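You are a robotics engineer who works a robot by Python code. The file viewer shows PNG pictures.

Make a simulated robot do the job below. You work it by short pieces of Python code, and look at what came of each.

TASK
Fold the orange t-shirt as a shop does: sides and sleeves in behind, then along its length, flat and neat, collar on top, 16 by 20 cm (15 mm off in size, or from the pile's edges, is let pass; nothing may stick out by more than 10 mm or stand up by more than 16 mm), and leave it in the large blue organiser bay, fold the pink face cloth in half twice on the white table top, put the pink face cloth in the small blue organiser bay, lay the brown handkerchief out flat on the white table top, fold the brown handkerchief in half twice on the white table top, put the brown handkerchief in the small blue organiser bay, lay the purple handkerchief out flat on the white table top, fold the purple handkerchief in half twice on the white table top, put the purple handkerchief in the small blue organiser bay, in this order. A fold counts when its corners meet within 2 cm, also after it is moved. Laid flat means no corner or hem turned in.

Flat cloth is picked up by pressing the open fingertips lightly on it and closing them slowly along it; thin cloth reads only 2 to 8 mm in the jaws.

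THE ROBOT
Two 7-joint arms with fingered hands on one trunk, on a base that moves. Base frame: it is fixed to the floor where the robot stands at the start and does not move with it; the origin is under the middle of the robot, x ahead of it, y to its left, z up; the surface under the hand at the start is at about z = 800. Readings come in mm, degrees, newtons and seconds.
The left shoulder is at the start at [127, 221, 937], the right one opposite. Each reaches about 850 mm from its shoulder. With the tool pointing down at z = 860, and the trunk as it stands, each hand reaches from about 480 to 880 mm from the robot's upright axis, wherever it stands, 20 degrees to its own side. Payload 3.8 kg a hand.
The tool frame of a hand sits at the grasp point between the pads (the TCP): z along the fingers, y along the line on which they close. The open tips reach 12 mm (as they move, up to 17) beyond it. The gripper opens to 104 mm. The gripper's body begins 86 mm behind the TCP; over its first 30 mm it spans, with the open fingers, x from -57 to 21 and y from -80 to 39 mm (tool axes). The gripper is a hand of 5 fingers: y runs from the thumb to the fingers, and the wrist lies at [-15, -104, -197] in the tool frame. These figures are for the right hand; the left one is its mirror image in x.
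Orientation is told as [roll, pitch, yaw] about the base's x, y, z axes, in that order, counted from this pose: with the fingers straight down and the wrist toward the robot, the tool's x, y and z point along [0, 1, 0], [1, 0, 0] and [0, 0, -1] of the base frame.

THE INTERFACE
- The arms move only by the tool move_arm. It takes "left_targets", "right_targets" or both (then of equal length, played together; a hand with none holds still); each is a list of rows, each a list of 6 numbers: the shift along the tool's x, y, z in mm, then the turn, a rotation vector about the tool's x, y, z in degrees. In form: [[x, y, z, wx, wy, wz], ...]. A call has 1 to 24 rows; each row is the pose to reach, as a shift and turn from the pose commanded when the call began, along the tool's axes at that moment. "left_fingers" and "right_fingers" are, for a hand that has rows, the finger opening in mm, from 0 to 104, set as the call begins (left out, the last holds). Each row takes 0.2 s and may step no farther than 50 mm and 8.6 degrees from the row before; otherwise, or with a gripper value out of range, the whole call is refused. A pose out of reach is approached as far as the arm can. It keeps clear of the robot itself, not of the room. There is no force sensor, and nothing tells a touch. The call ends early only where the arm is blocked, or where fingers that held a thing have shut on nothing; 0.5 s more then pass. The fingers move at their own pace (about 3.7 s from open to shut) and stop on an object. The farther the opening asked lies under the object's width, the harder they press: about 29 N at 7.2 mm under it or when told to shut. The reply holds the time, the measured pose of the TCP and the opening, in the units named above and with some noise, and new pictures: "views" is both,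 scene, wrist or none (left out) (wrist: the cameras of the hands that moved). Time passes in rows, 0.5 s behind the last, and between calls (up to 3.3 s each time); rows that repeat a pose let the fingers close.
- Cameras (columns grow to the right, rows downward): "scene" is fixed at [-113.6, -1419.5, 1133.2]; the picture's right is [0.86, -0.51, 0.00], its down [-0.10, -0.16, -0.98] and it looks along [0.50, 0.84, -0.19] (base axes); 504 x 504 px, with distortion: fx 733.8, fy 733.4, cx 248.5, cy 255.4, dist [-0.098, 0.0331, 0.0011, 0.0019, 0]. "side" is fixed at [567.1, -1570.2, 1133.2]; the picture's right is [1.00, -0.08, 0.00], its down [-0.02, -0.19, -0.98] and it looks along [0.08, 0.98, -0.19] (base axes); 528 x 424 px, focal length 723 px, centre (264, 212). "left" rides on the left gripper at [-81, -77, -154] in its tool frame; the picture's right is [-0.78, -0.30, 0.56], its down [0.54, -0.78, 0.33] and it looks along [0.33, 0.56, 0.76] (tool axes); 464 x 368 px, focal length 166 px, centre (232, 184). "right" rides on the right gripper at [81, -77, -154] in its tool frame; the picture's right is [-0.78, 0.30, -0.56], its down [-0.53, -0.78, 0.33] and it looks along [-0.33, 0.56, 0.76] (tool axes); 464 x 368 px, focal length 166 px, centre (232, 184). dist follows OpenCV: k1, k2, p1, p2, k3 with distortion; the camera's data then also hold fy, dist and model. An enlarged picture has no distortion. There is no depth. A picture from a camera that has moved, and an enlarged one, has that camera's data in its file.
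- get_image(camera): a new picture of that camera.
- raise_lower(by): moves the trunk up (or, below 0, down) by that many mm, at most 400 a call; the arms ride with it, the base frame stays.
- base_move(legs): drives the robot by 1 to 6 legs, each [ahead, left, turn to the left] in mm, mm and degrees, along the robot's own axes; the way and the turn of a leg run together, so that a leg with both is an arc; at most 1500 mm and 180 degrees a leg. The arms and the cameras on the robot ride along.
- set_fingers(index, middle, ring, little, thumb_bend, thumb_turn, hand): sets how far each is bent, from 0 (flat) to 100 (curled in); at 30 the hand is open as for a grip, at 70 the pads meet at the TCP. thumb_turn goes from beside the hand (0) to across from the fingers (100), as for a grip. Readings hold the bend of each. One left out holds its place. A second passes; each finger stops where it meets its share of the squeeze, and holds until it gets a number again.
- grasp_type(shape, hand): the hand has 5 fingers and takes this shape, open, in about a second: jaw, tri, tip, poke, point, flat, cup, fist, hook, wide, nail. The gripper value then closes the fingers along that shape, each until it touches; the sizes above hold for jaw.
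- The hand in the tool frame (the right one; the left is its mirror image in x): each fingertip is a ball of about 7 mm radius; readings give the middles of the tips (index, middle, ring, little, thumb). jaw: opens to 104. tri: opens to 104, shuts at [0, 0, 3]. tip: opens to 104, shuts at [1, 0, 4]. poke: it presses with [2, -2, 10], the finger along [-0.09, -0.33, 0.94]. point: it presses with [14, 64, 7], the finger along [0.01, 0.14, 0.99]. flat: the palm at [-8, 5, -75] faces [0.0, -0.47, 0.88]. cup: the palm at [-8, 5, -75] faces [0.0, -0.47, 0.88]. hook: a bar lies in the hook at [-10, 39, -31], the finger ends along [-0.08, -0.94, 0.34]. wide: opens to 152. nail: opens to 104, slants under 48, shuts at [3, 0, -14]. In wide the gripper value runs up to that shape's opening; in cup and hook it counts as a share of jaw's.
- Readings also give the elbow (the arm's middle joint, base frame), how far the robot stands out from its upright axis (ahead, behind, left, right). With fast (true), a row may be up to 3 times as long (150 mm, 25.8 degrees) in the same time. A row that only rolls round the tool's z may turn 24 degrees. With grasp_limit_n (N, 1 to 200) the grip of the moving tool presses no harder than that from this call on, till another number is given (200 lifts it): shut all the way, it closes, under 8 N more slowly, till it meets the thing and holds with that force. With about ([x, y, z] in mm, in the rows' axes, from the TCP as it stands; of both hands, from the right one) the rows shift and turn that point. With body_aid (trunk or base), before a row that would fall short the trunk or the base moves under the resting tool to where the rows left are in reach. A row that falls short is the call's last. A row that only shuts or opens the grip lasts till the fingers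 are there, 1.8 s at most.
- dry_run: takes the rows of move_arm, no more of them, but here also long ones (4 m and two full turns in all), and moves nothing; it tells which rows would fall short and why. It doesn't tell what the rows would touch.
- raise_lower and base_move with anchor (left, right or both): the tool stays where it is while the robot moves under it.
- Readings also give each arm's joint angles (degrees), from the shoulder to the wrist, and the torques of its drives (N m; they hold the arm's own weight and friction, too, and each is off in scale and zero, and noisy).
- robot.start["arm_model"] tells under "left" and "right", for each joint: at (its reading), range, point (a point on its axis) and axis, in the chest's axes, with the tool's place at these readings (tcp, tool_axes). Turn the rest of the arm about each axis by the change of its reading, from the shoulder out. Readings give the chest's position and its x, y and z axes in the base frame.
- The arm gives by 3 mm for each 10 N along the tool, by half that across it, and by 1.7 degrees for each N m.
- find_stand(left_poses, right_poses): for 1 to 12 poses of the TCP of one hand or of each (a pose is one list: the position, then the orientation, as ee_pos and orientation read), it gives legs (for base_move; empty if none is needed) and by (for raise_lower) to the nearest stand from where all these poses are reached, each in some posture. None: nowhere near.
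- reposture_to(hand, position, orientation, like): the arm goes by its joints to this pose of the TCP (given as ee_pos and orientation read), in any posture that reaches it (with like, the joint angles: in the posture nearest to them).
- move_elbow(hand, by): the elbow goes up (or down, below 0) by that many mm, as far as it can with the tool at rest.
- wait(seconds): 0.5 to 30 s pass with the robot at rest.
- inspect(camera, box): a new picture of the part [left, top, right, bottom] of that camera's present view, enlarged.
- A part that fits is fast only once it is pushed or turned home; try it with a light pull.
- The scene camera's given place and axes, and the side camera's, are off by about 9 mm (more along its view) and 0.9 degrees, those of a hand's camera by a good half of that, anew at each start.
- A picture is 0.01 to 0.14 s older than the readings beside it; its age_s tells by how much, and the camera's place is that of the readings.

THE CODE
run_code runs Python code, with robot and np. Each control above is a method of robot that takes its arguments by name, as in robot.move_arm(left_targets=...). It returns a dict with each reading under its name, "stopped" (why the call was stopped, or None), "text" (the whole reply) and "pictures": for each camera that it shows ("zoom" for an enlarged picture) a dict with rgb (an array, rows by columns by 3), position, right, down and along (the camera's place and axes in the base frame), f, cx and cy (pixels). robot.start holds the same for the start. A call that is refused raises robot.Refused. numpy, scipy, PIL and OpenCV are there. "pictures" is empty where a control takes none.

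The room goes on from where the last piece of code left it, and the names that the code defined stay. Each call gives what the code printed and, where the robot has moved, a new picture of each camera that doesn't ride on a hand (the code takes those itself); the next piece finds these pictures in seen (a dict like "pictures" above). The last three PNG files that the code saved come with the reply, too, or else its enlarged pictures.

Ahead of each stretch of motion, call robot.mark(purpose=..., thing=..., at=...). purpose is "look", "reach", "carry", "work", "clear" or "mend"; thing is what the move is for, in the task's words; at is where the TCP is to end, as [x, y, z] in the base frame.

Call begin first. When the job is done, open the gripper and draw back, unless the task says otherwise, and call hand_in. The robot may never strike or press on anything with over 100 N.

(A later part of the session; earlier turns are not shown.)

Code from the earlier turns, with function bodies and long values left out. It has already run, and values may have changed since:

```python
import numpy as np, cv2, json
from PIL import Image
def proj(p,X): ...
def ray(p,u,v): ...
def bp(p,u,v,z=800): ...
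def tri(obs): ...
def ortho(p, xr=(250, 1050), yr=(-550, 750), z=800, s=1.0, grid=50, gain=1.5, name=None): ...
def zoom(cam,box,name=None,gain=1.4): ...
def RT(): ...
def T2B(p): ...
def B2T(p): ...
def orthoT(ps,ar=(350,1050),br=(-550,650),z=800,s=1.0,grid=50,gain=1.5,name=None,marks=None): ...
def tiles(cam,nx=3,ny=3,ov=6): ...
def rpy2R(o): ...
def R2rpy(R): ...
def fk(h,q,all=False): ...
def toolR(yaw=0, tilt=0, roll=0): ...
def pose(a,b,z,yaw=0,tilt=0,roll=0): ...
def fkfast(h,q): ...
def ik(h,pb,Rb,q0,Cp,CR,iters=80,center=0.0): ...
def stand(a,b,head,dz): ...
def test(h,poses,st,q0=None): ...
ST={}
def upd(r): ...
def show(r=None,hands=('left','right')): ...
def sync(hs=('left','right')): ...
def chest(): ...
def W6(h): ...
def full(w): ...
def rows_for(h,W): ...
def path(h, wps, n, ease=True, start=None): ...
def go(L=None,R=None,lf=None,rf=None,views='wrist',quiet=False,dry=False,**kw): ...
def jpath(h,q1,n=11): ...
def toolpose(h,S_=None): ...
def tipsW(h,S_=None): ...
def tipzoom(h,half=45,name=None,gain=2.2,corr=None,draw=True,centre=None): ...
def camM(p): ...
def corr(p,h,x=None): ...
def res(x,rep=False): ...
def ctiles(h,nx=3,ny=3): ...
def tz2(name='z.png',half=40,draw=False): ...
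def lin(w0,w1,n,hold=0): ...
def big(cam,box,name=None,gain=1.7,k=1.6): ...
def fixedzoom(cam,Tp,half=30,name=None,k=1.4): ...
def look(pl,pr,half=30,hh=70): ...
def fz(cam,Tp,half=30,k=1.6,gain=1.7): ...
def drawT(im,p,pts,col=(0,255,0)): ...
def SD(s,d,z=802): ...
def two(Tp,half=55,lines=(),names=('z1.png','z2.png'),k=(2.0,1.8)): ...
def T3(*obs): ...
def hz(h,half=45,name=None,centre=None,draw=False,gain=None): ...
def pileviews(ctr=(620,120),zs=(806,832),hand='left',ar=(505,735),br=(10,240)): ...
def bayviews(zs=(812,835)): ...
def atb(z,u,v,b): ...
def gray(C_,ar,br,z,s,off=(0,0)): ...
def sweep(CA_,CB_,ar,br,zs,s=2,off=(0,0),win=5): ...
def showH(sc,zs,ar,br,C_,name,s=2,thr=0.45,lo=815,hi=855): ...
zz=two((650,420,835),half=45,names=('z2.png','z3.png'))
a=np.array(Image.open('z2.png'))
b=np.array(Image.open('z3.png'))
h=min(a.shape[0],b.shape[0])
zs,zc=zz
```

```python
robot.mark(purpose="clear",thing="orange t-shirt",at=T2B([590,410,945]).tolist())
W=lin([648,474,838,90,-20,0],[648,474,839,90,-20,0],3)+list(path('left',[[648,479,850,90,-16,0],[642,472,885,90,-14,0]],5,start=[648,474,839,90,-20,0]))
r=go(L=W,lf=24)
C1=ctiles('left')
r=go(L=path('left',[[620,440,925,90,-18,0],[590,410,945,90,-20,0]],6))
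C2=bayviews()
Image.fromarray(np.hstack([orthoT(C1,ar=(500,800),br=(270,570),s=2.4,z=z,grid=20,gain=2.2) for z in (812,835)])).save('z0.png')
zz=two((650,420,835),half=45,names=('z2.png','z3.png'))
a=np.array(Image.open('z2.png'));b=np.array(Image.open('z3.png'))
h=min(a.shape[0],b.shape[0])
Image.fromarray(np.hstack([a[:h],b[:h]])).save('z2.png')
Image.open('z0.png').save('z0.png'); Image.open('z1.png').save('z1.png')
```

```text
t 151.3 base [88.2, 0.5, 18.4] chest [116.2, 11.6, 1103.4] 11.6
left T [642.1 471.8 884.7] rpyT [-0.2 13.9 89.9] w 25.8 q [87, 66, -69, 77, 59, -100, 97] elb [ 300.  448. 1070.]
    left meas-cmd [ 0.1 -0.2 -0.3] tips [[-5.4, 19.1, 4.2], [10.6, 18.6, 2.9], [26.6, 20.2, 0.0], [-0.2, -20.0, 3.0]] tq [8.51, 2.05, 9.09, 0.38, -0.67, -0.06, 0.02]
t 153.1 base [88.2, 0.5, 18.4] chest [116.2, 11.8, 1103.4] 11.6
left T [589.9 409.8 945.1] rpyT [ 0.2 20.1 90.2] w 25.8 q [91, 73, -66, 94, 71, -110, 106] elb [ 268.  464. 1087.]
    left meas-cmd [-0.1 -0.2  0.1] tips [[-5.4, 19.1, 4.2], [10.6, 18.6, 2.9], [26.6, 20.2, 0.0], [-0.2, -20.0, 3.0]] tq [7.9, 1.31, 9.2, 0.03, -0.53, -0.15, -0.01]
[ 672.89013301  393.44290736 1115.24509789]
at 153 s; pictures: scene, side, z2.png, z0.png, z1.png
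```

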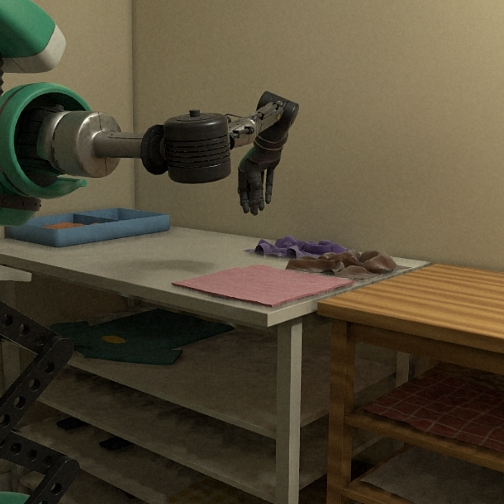

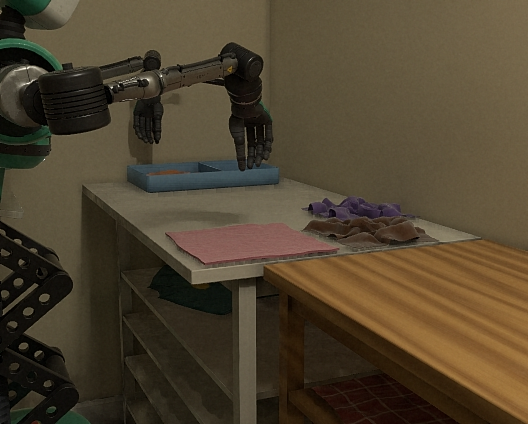

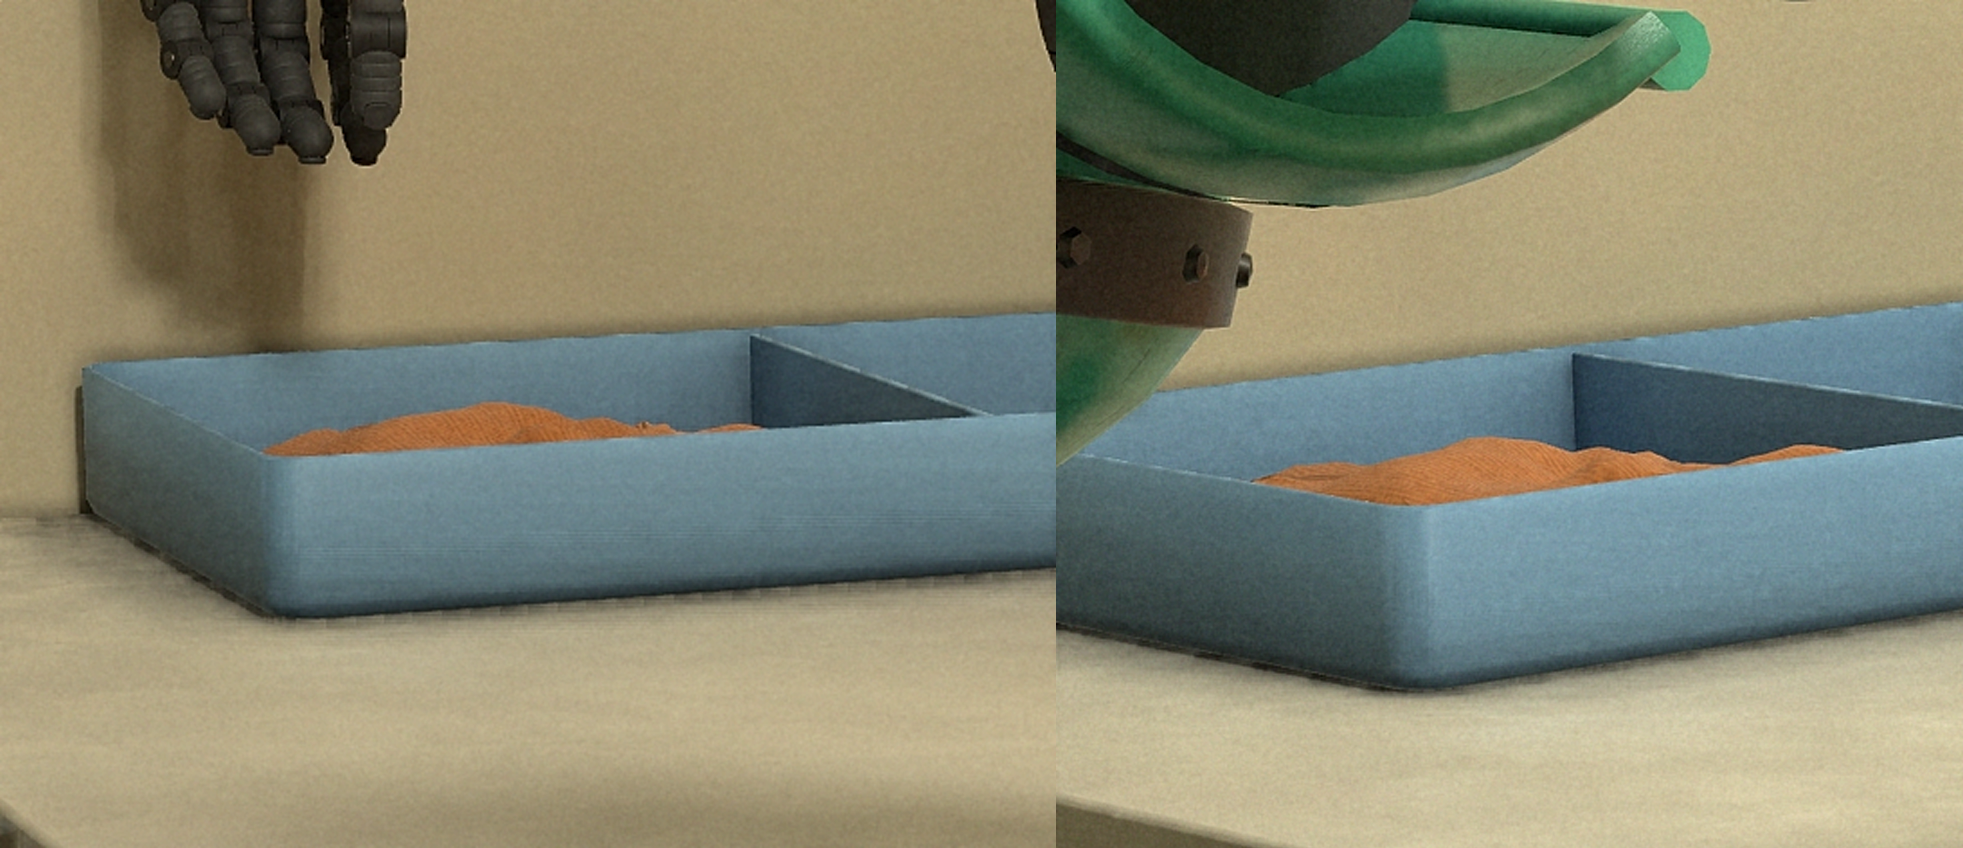

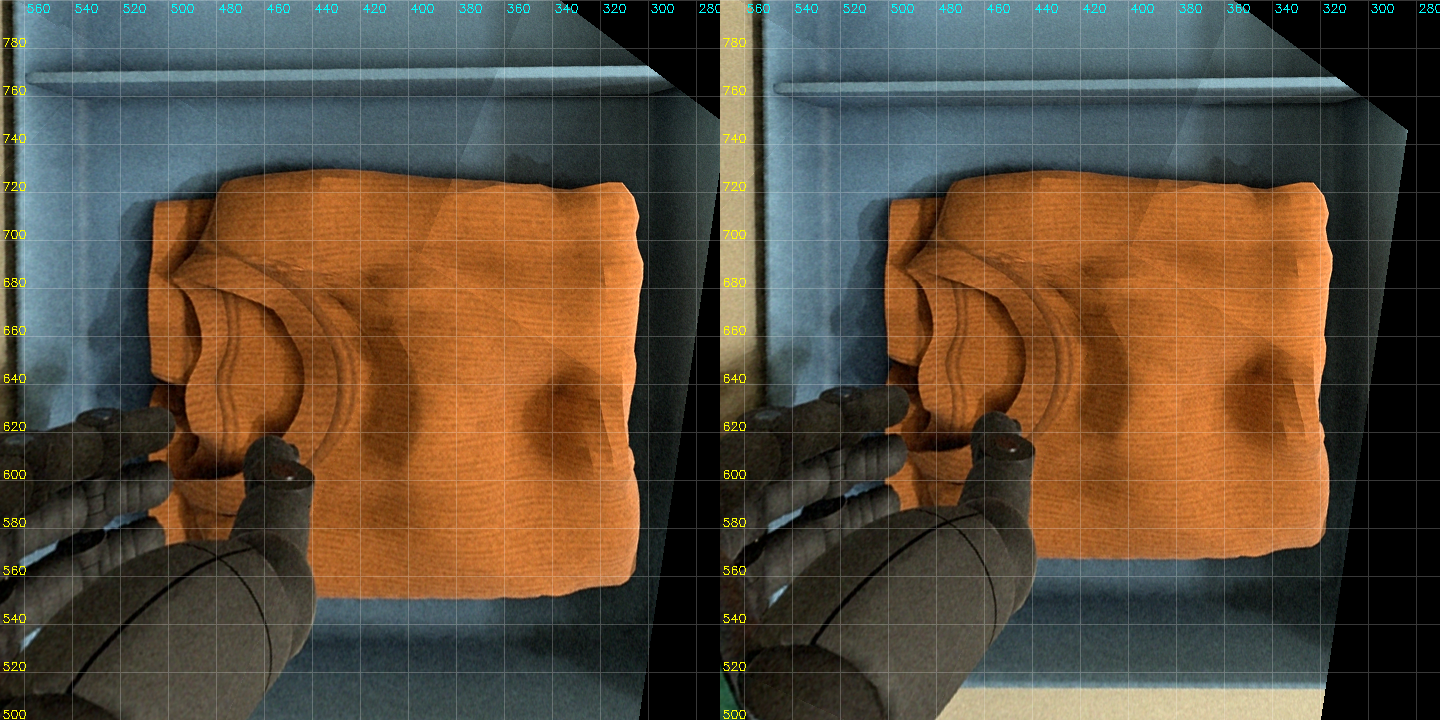

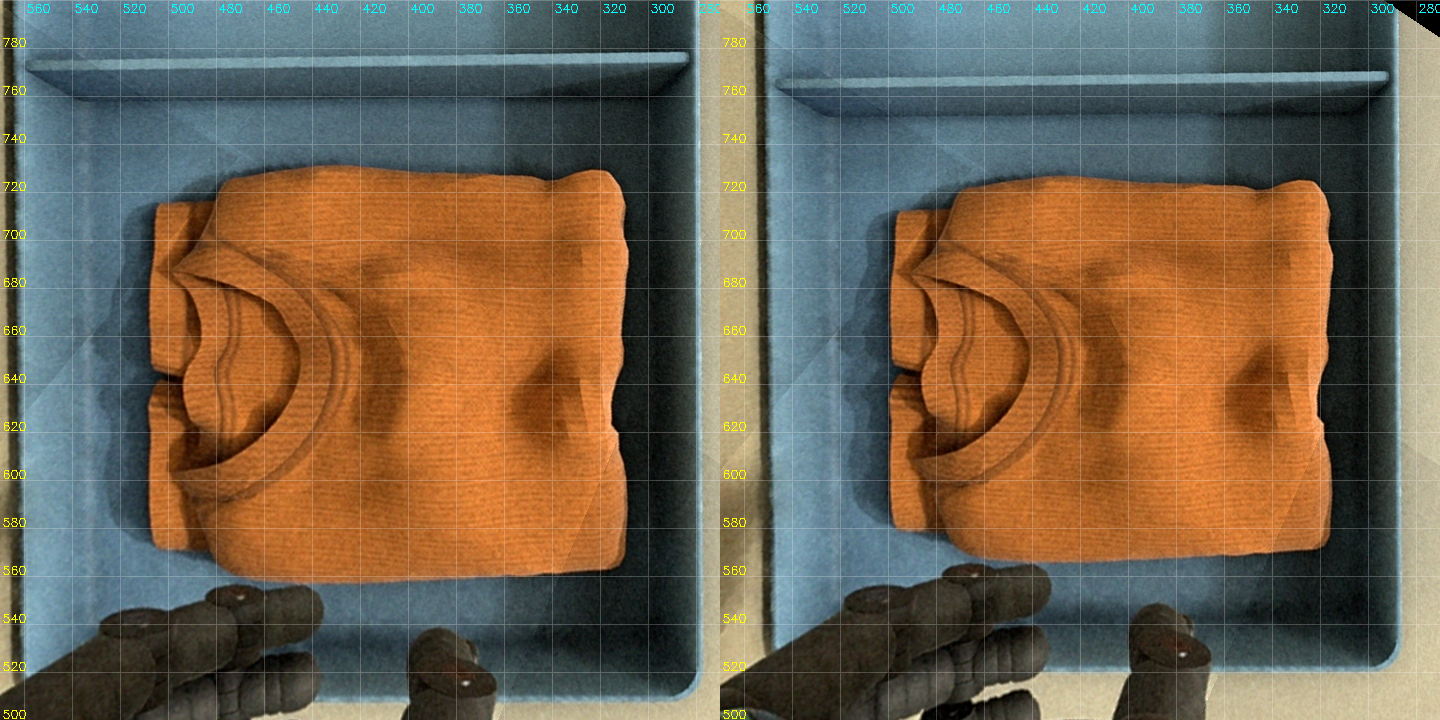

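```python
zs_=np.arange(800,866,1.0)
ar=(545,745);br=(295,525)
sc=sweep(C2,C1,ar,br,zs_,s=2,win=4)
H,Q=showH(sc,zs_,ar,br,C2,'z1.png',s=2,thr=0.4,lo=805,hi=855)
A=orthoT(C2,ar=(555,740),br=(440,530),s=5,z=825,grid=10,gain=2.2)
B=orthoT(C1,ar=(555,740),br=(440,530),s=5,z=825,grid=10,gain=2.2)
A2=orthoT(C2,ar=(555,740),br=(290,380),s=5,z=825,grid=10,gain=2.2)
B2=orthoT(C1,ar=(555,740),br=(290,380),s=5,z=825,grid=10,gain=2.2)
Image.fromarray(np.hstack([A,B,A2,B2])).save('z2.png')
print(B2T(C1[0]['position']),B2T(C2[0]['position']))
```

```text
[ 723.79722388  436.56556842 1052.79451844] [ 672.89013301  393.44290736 1115.24509789]
at 153 s; pictures: z1.png, z2.png
```

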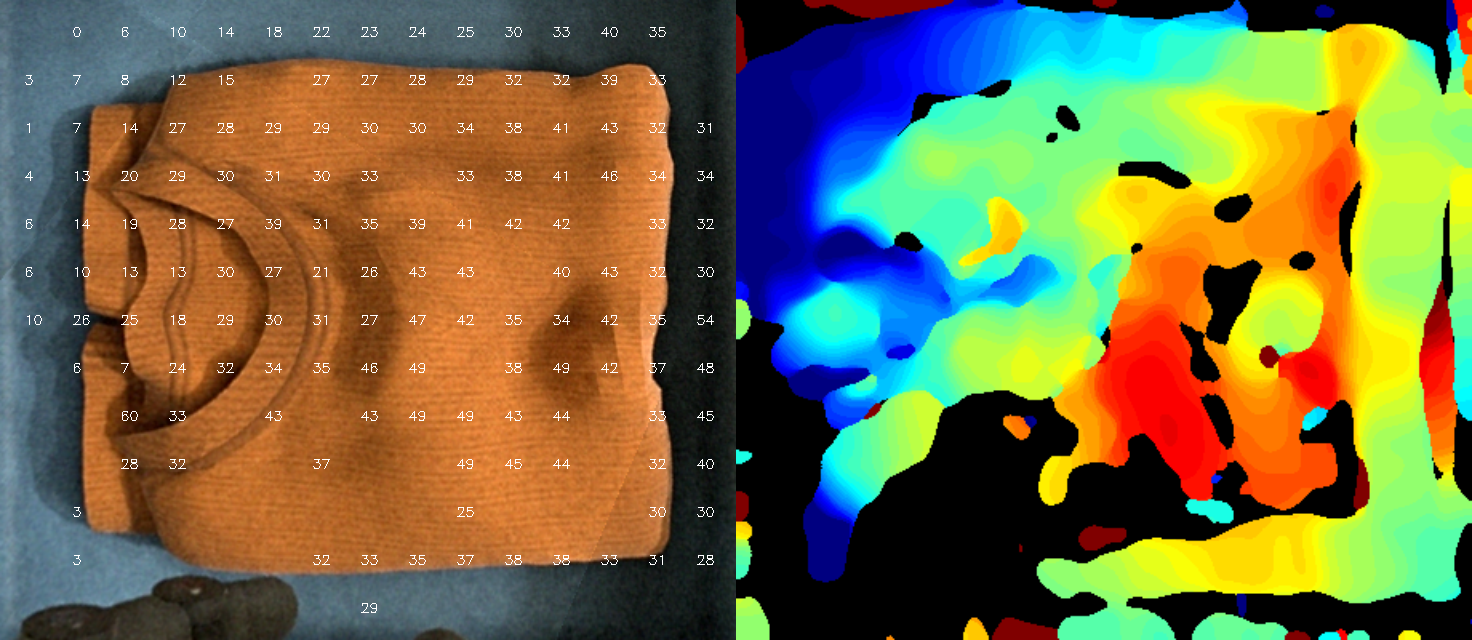

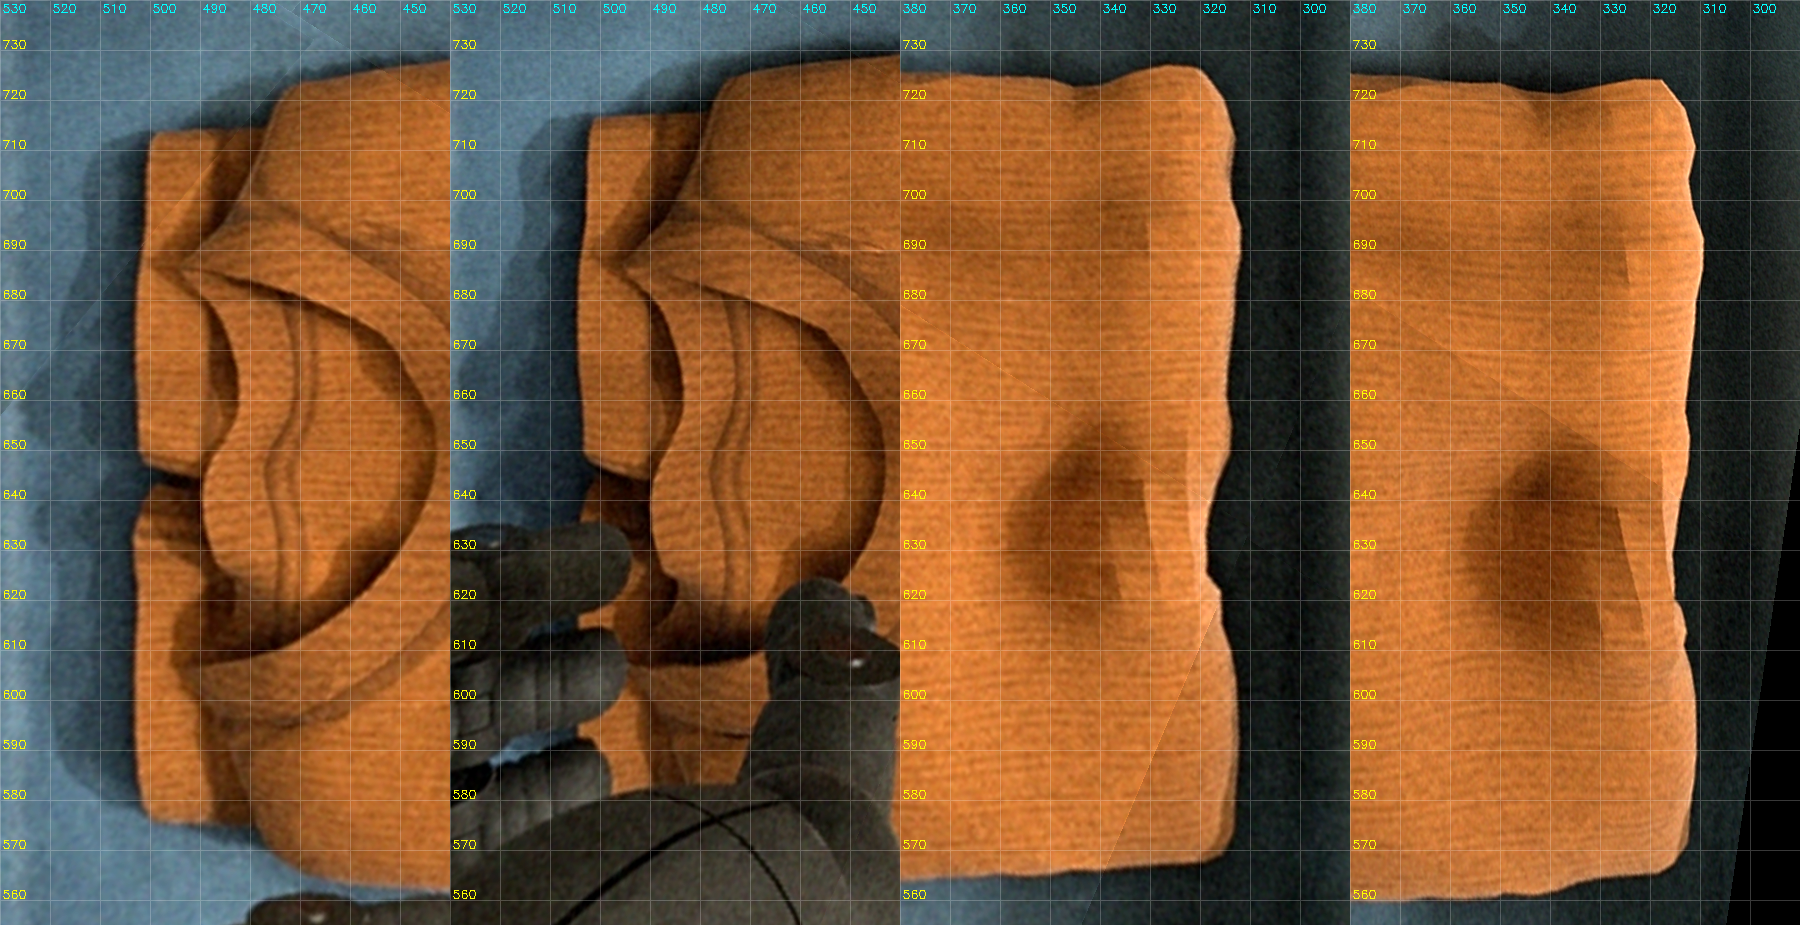

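```python
robot.mark(purpose="work",thing="orange t-shirt",at=T2B([635,310,835]).tolist())
r=robot.grasp_type(shape='flat',hand='left'); upd(r); show(r)
tips=np.array(ST['left_fingertips']); print(tips)
print(W6('left'))
for tilt in (0,5,10):
    R=toolR(90,tilt,0); print(tilt,np.round(B2T((R@tips.T).T),1), np.round(B2T(R@np.array([8,5,-75])),1))
p=corr(robot.get_image(camera='left')['pictures']['left'],'left')
zz=two((600,420,960),half=55,names=('z2.png','z3.png'))
```

```text
t 154.0 base [88.2, 0.5, 18.4] chest [116.1, 11.7, 1103.4] 11.6
left T [590.1 409.8 945.2] rpyT [ 0.2 20.1 90.2] w 96.0 q [91, 73, -66, 94, 71, -110, 106] elb [ 268.  464. 1087.]
right T [ 560.1 -339.8  950. ] rpyT [-0.2 -0.2 59.8] w 16.2 q [83, 83, -62, 107, 113, -70, -39] elb [ 210. -536. 1090.]
[[-10.9  91.4 -19.9]
 [ 11.2  98.3 -12.1]
 [ 33.5  93.4 -17.6]
 [ 54.3  70.8 -31.2]
 [-45.6  53.5 -46.1]]
[590. 410. 945.  90. -20.   0.]
0 [[ 10.9  91.4  19.9]
 [-11.2  98.3  12.1]
 [-33.5  93.4  17.6]
 [-54.3  70.8  31.2]
 [ 45.6  53.5  46.1]] [-8.  5. 75.]
5 [[ 10.9  89.3  27.8]
 [-11.2  96.9  20.6]
 [-33.5  91.5  25.7]
 [-54.3  67.8  37.3]
 [ 45.6  49.3  50.6]] [-8.  -1.6 75.2]
10 [[ 10.9  86.6  35.5]
 [-11.2  94.7  29. ]
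 [-33.5  88.9  33.6]
 [-54.3  64.3  43. ]
 [ 45.6  44.7  54.7]] [-8.  -8.1 74.7]
at 154 s; pictures: scene, side, z2.png, z3.png
```

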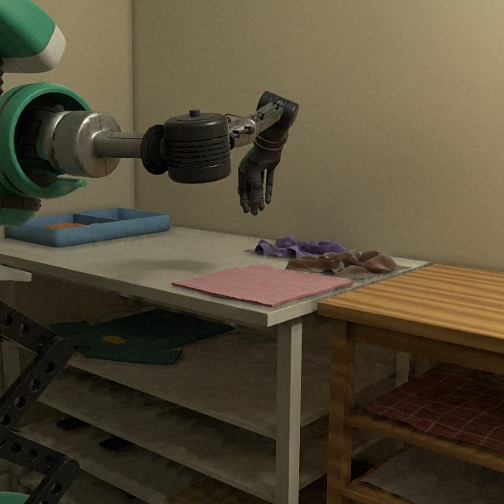

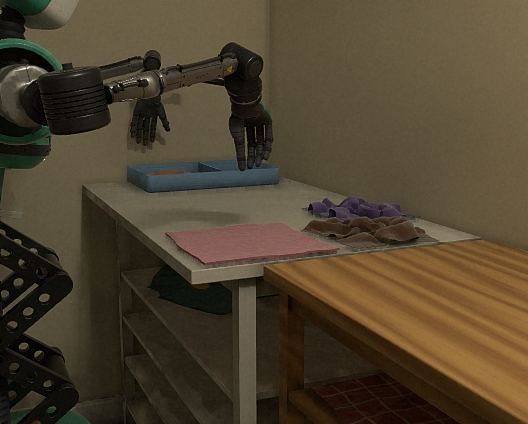

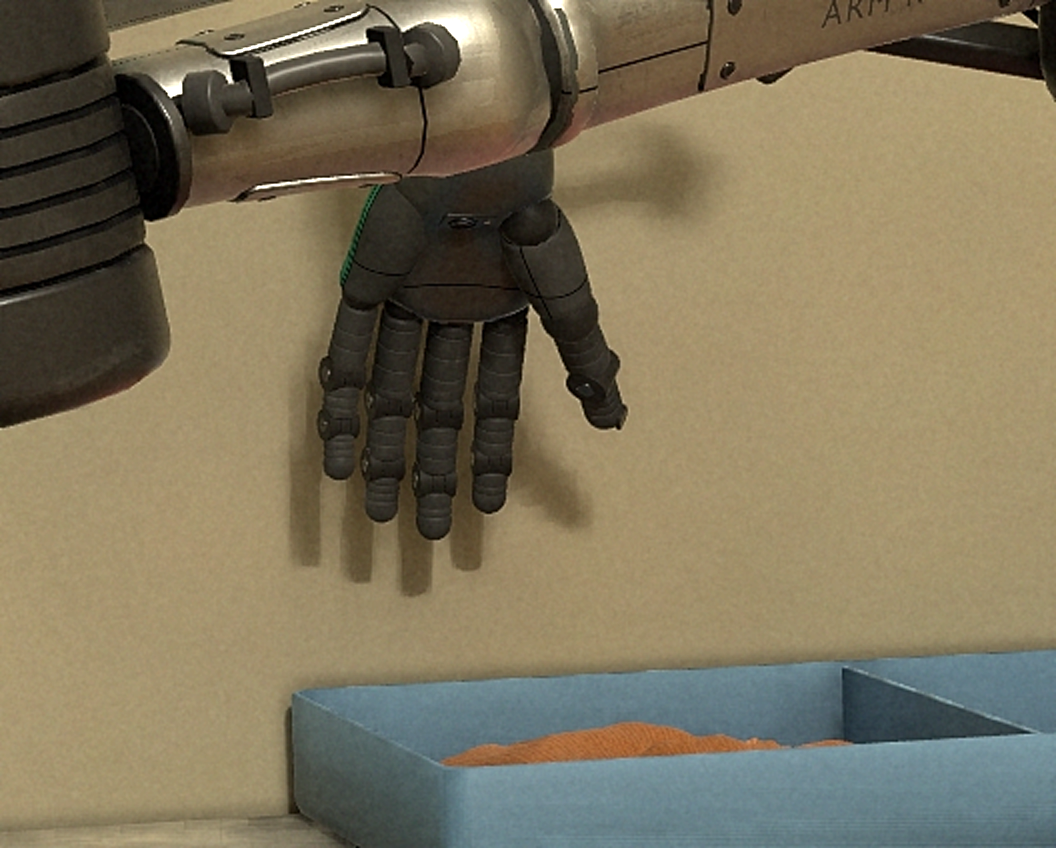

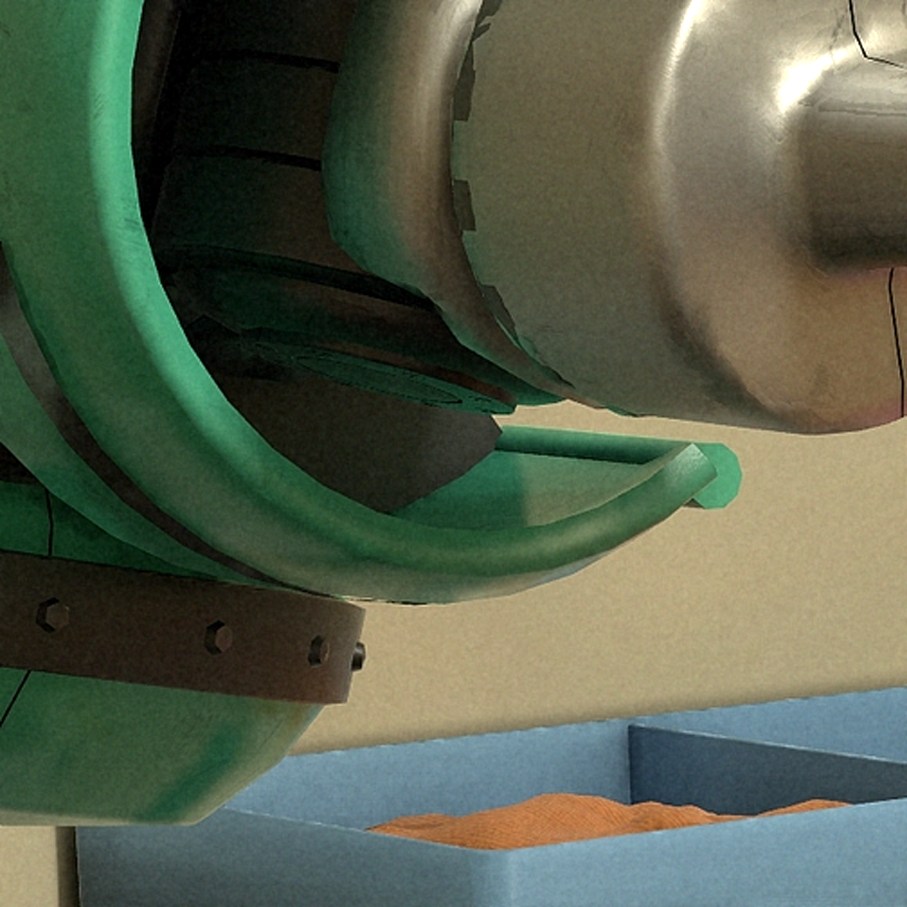

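```python
W=list(path('left',[[625,325,865,90,10,0],[632,316,825,90,14,0],[632,316,794,90,14,0]],14))
W+=[W[-1]]*2
r=go(L=W)
zz=two((650,400,845),half=45,names=('z2.png','z3.png'))
a=np.array(Image.open('z2.png'));b=np.array(Image.open('z3.png'))
h=min(a.shape[0],b.shape[0])
Image.fromarray(np.hstack([a[:h],b[:h]])).save('z2.png')
z,im=hz('left',90,name='z0.png',centre=(630,380,835))
print(np.round(ST['left_fingertips'],1))
```

```text
t 157.4 base [88.2, 0.5, 18.4] chest [116.1, 11.6, 1103.5] 11.6
left T [632.5 316.2 793.5] rpyT [ -0.  -13.9  89.9] w 96.0 q [96, 44, -105, 89, 52, -110, 136] elb [ 384.  374. 1066.]
    left meas-cmd [ 0.5  0.2 -0.5] tips [[-12.1, 95.5, -25.0], [10.9, 106.2, -19.0], [33.2, 97.5, -24.2], [-39.4, 56.2, -47.5]] tq [10.04, 0.55, 8.27, -0.13, -1.0, -0.51, 0.05]
[[-12.1  95.5 -25. ]
 [ 10.9 106.2 -19. ]
 [ 33.2  97.5 -24.2]
 [ 55.2  74.6 -35.7]
 [-39.4  56.2 -47.5]]
at 157 s; pictures: scene, side, z3.png, z2.png, z0.png
```

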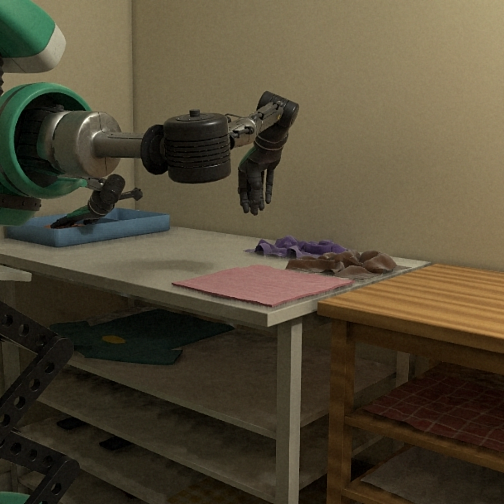

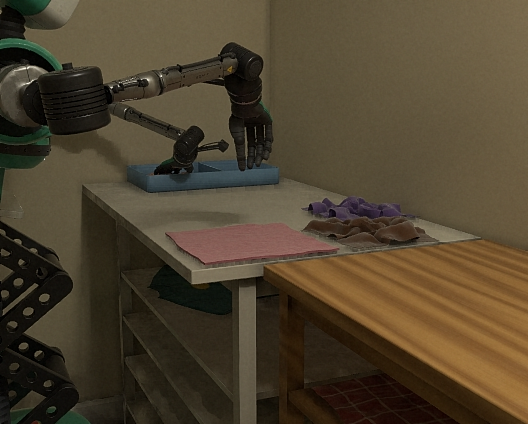

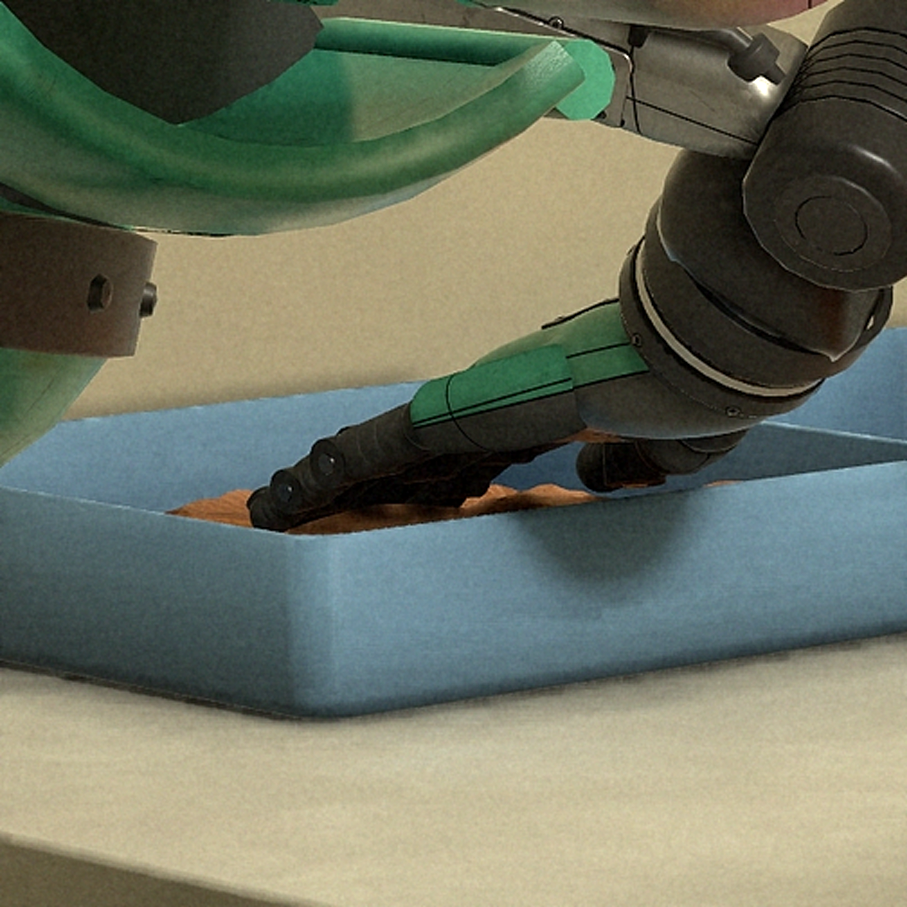

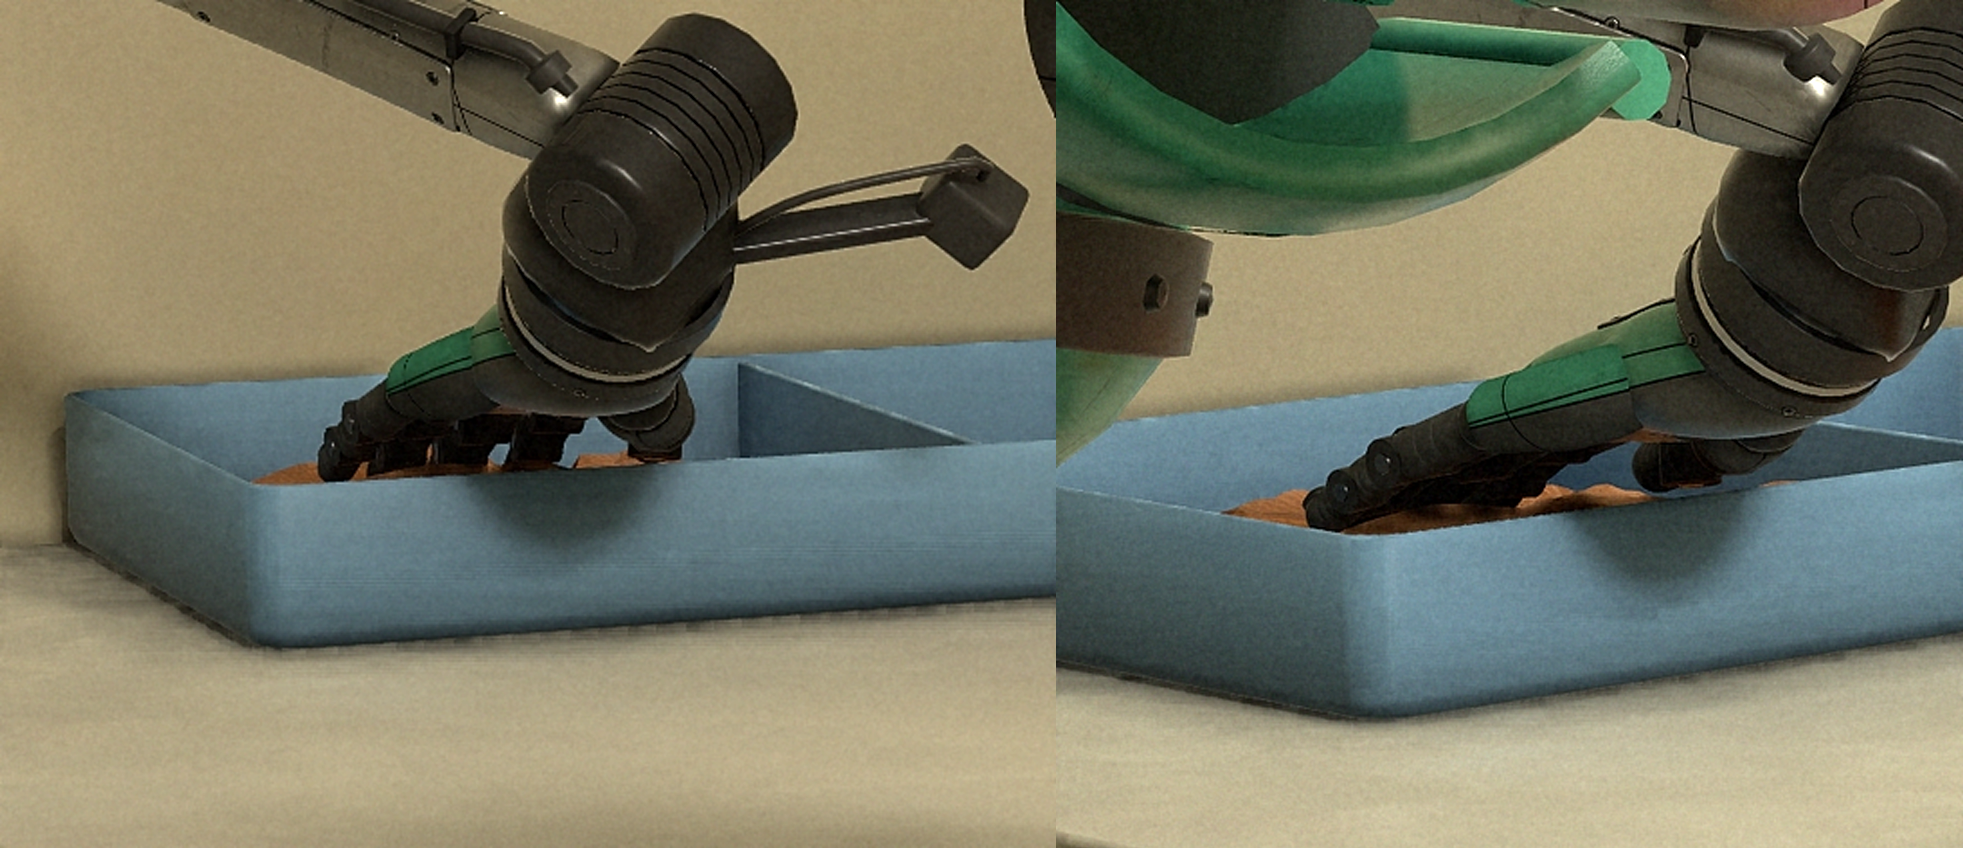

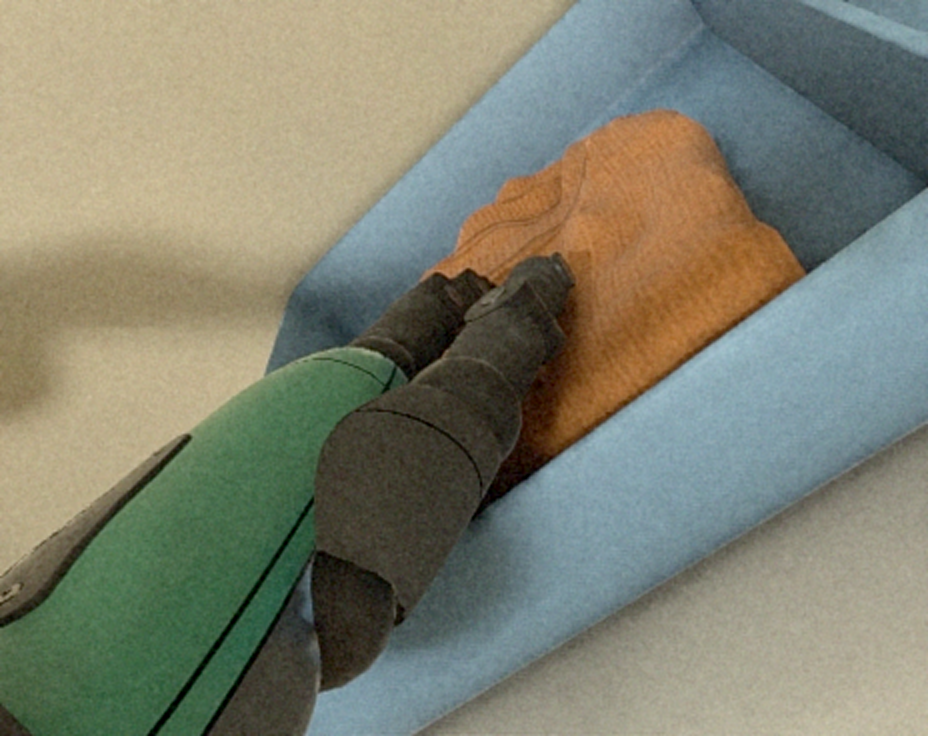

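```python
W=lin([632,316,794,90,14,0],[632,314,790,90,10,0],3,hold=2)
r=go(L=W)
robot.mark(purpose="clear",thing="orange t-shirt",at=T2B([590,330,940]).tolist())
r=go(L=path('left',[[632,314,830,90,8,0],[630,330,885,90,-8,0]],7))
C1=ctiles('left')
zz=two((650,420,835),half=45,names=('z2.png','z3.png'))
a=np.array(Image.open('z2.png'));b=np.array(Image.open('z3.png'))
h=min(a.shape[0],b.shape[0])
Image.fromarray(np.hstack([a[:h],b[:h]])).save('z2.png')
Image.fromarray(np.hstack([orthoT(C1,ar=(500,800),br=(270,570),s=2.4,z=z,grid=20,gain=2.2) for z in (812,835)])).save('z0.png')
print(B2T(C1[0]['position']))
```

```text
t 158.7 base [88.2, 0.5, 18.4] chest [116.1, 11.5, 1103.5] 11.6
left T [632.1 313.8 790.3] rpyT [  0.1 -10.3  89.9] w 96.0 q [96, 45, -103, 90, 53, -108, 136] elb [ 379.  380. 1066.]
    left meas-cmd [ 0.1 -0.2  0.3] tips [[-12.1, 95.5, -25.0], [11.1, 107.5, -20.1], [33.2, 97.5, -24.2], [-39.4, 56.2, -47.5]] tq [9.59, 0.19, 8.12, -0.35, -0.83, -0.44, 0.02]
t 160.6 base [88.2, 0.5, 18.4] chest [115.3, 11.4, 1105.1] 11.4
left T [630.2 330.7 885.3] rpyT [ 0.   7.9 90. ] w 96.0 q [103, 58, -92, 94, 67, -106, 123] elb [ 334.  426. 1100.]
    left meas-cmd [0.2 0.7 0.3] tips [[-12.1, 95.5, -25.0], [11.0, 106.3, -20.0], [33.2, 97.5, -24.2], [-39.4, 56.2, -47.5]] tq [9.34, -0.29, 9.13, -0.45, -0.99, -0.32, 0.0]
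[ 712.33417362  277.97537618 1048.43898468]
at 161 s; pictures: scene, side, z3.png, z2.png, z0.png
```

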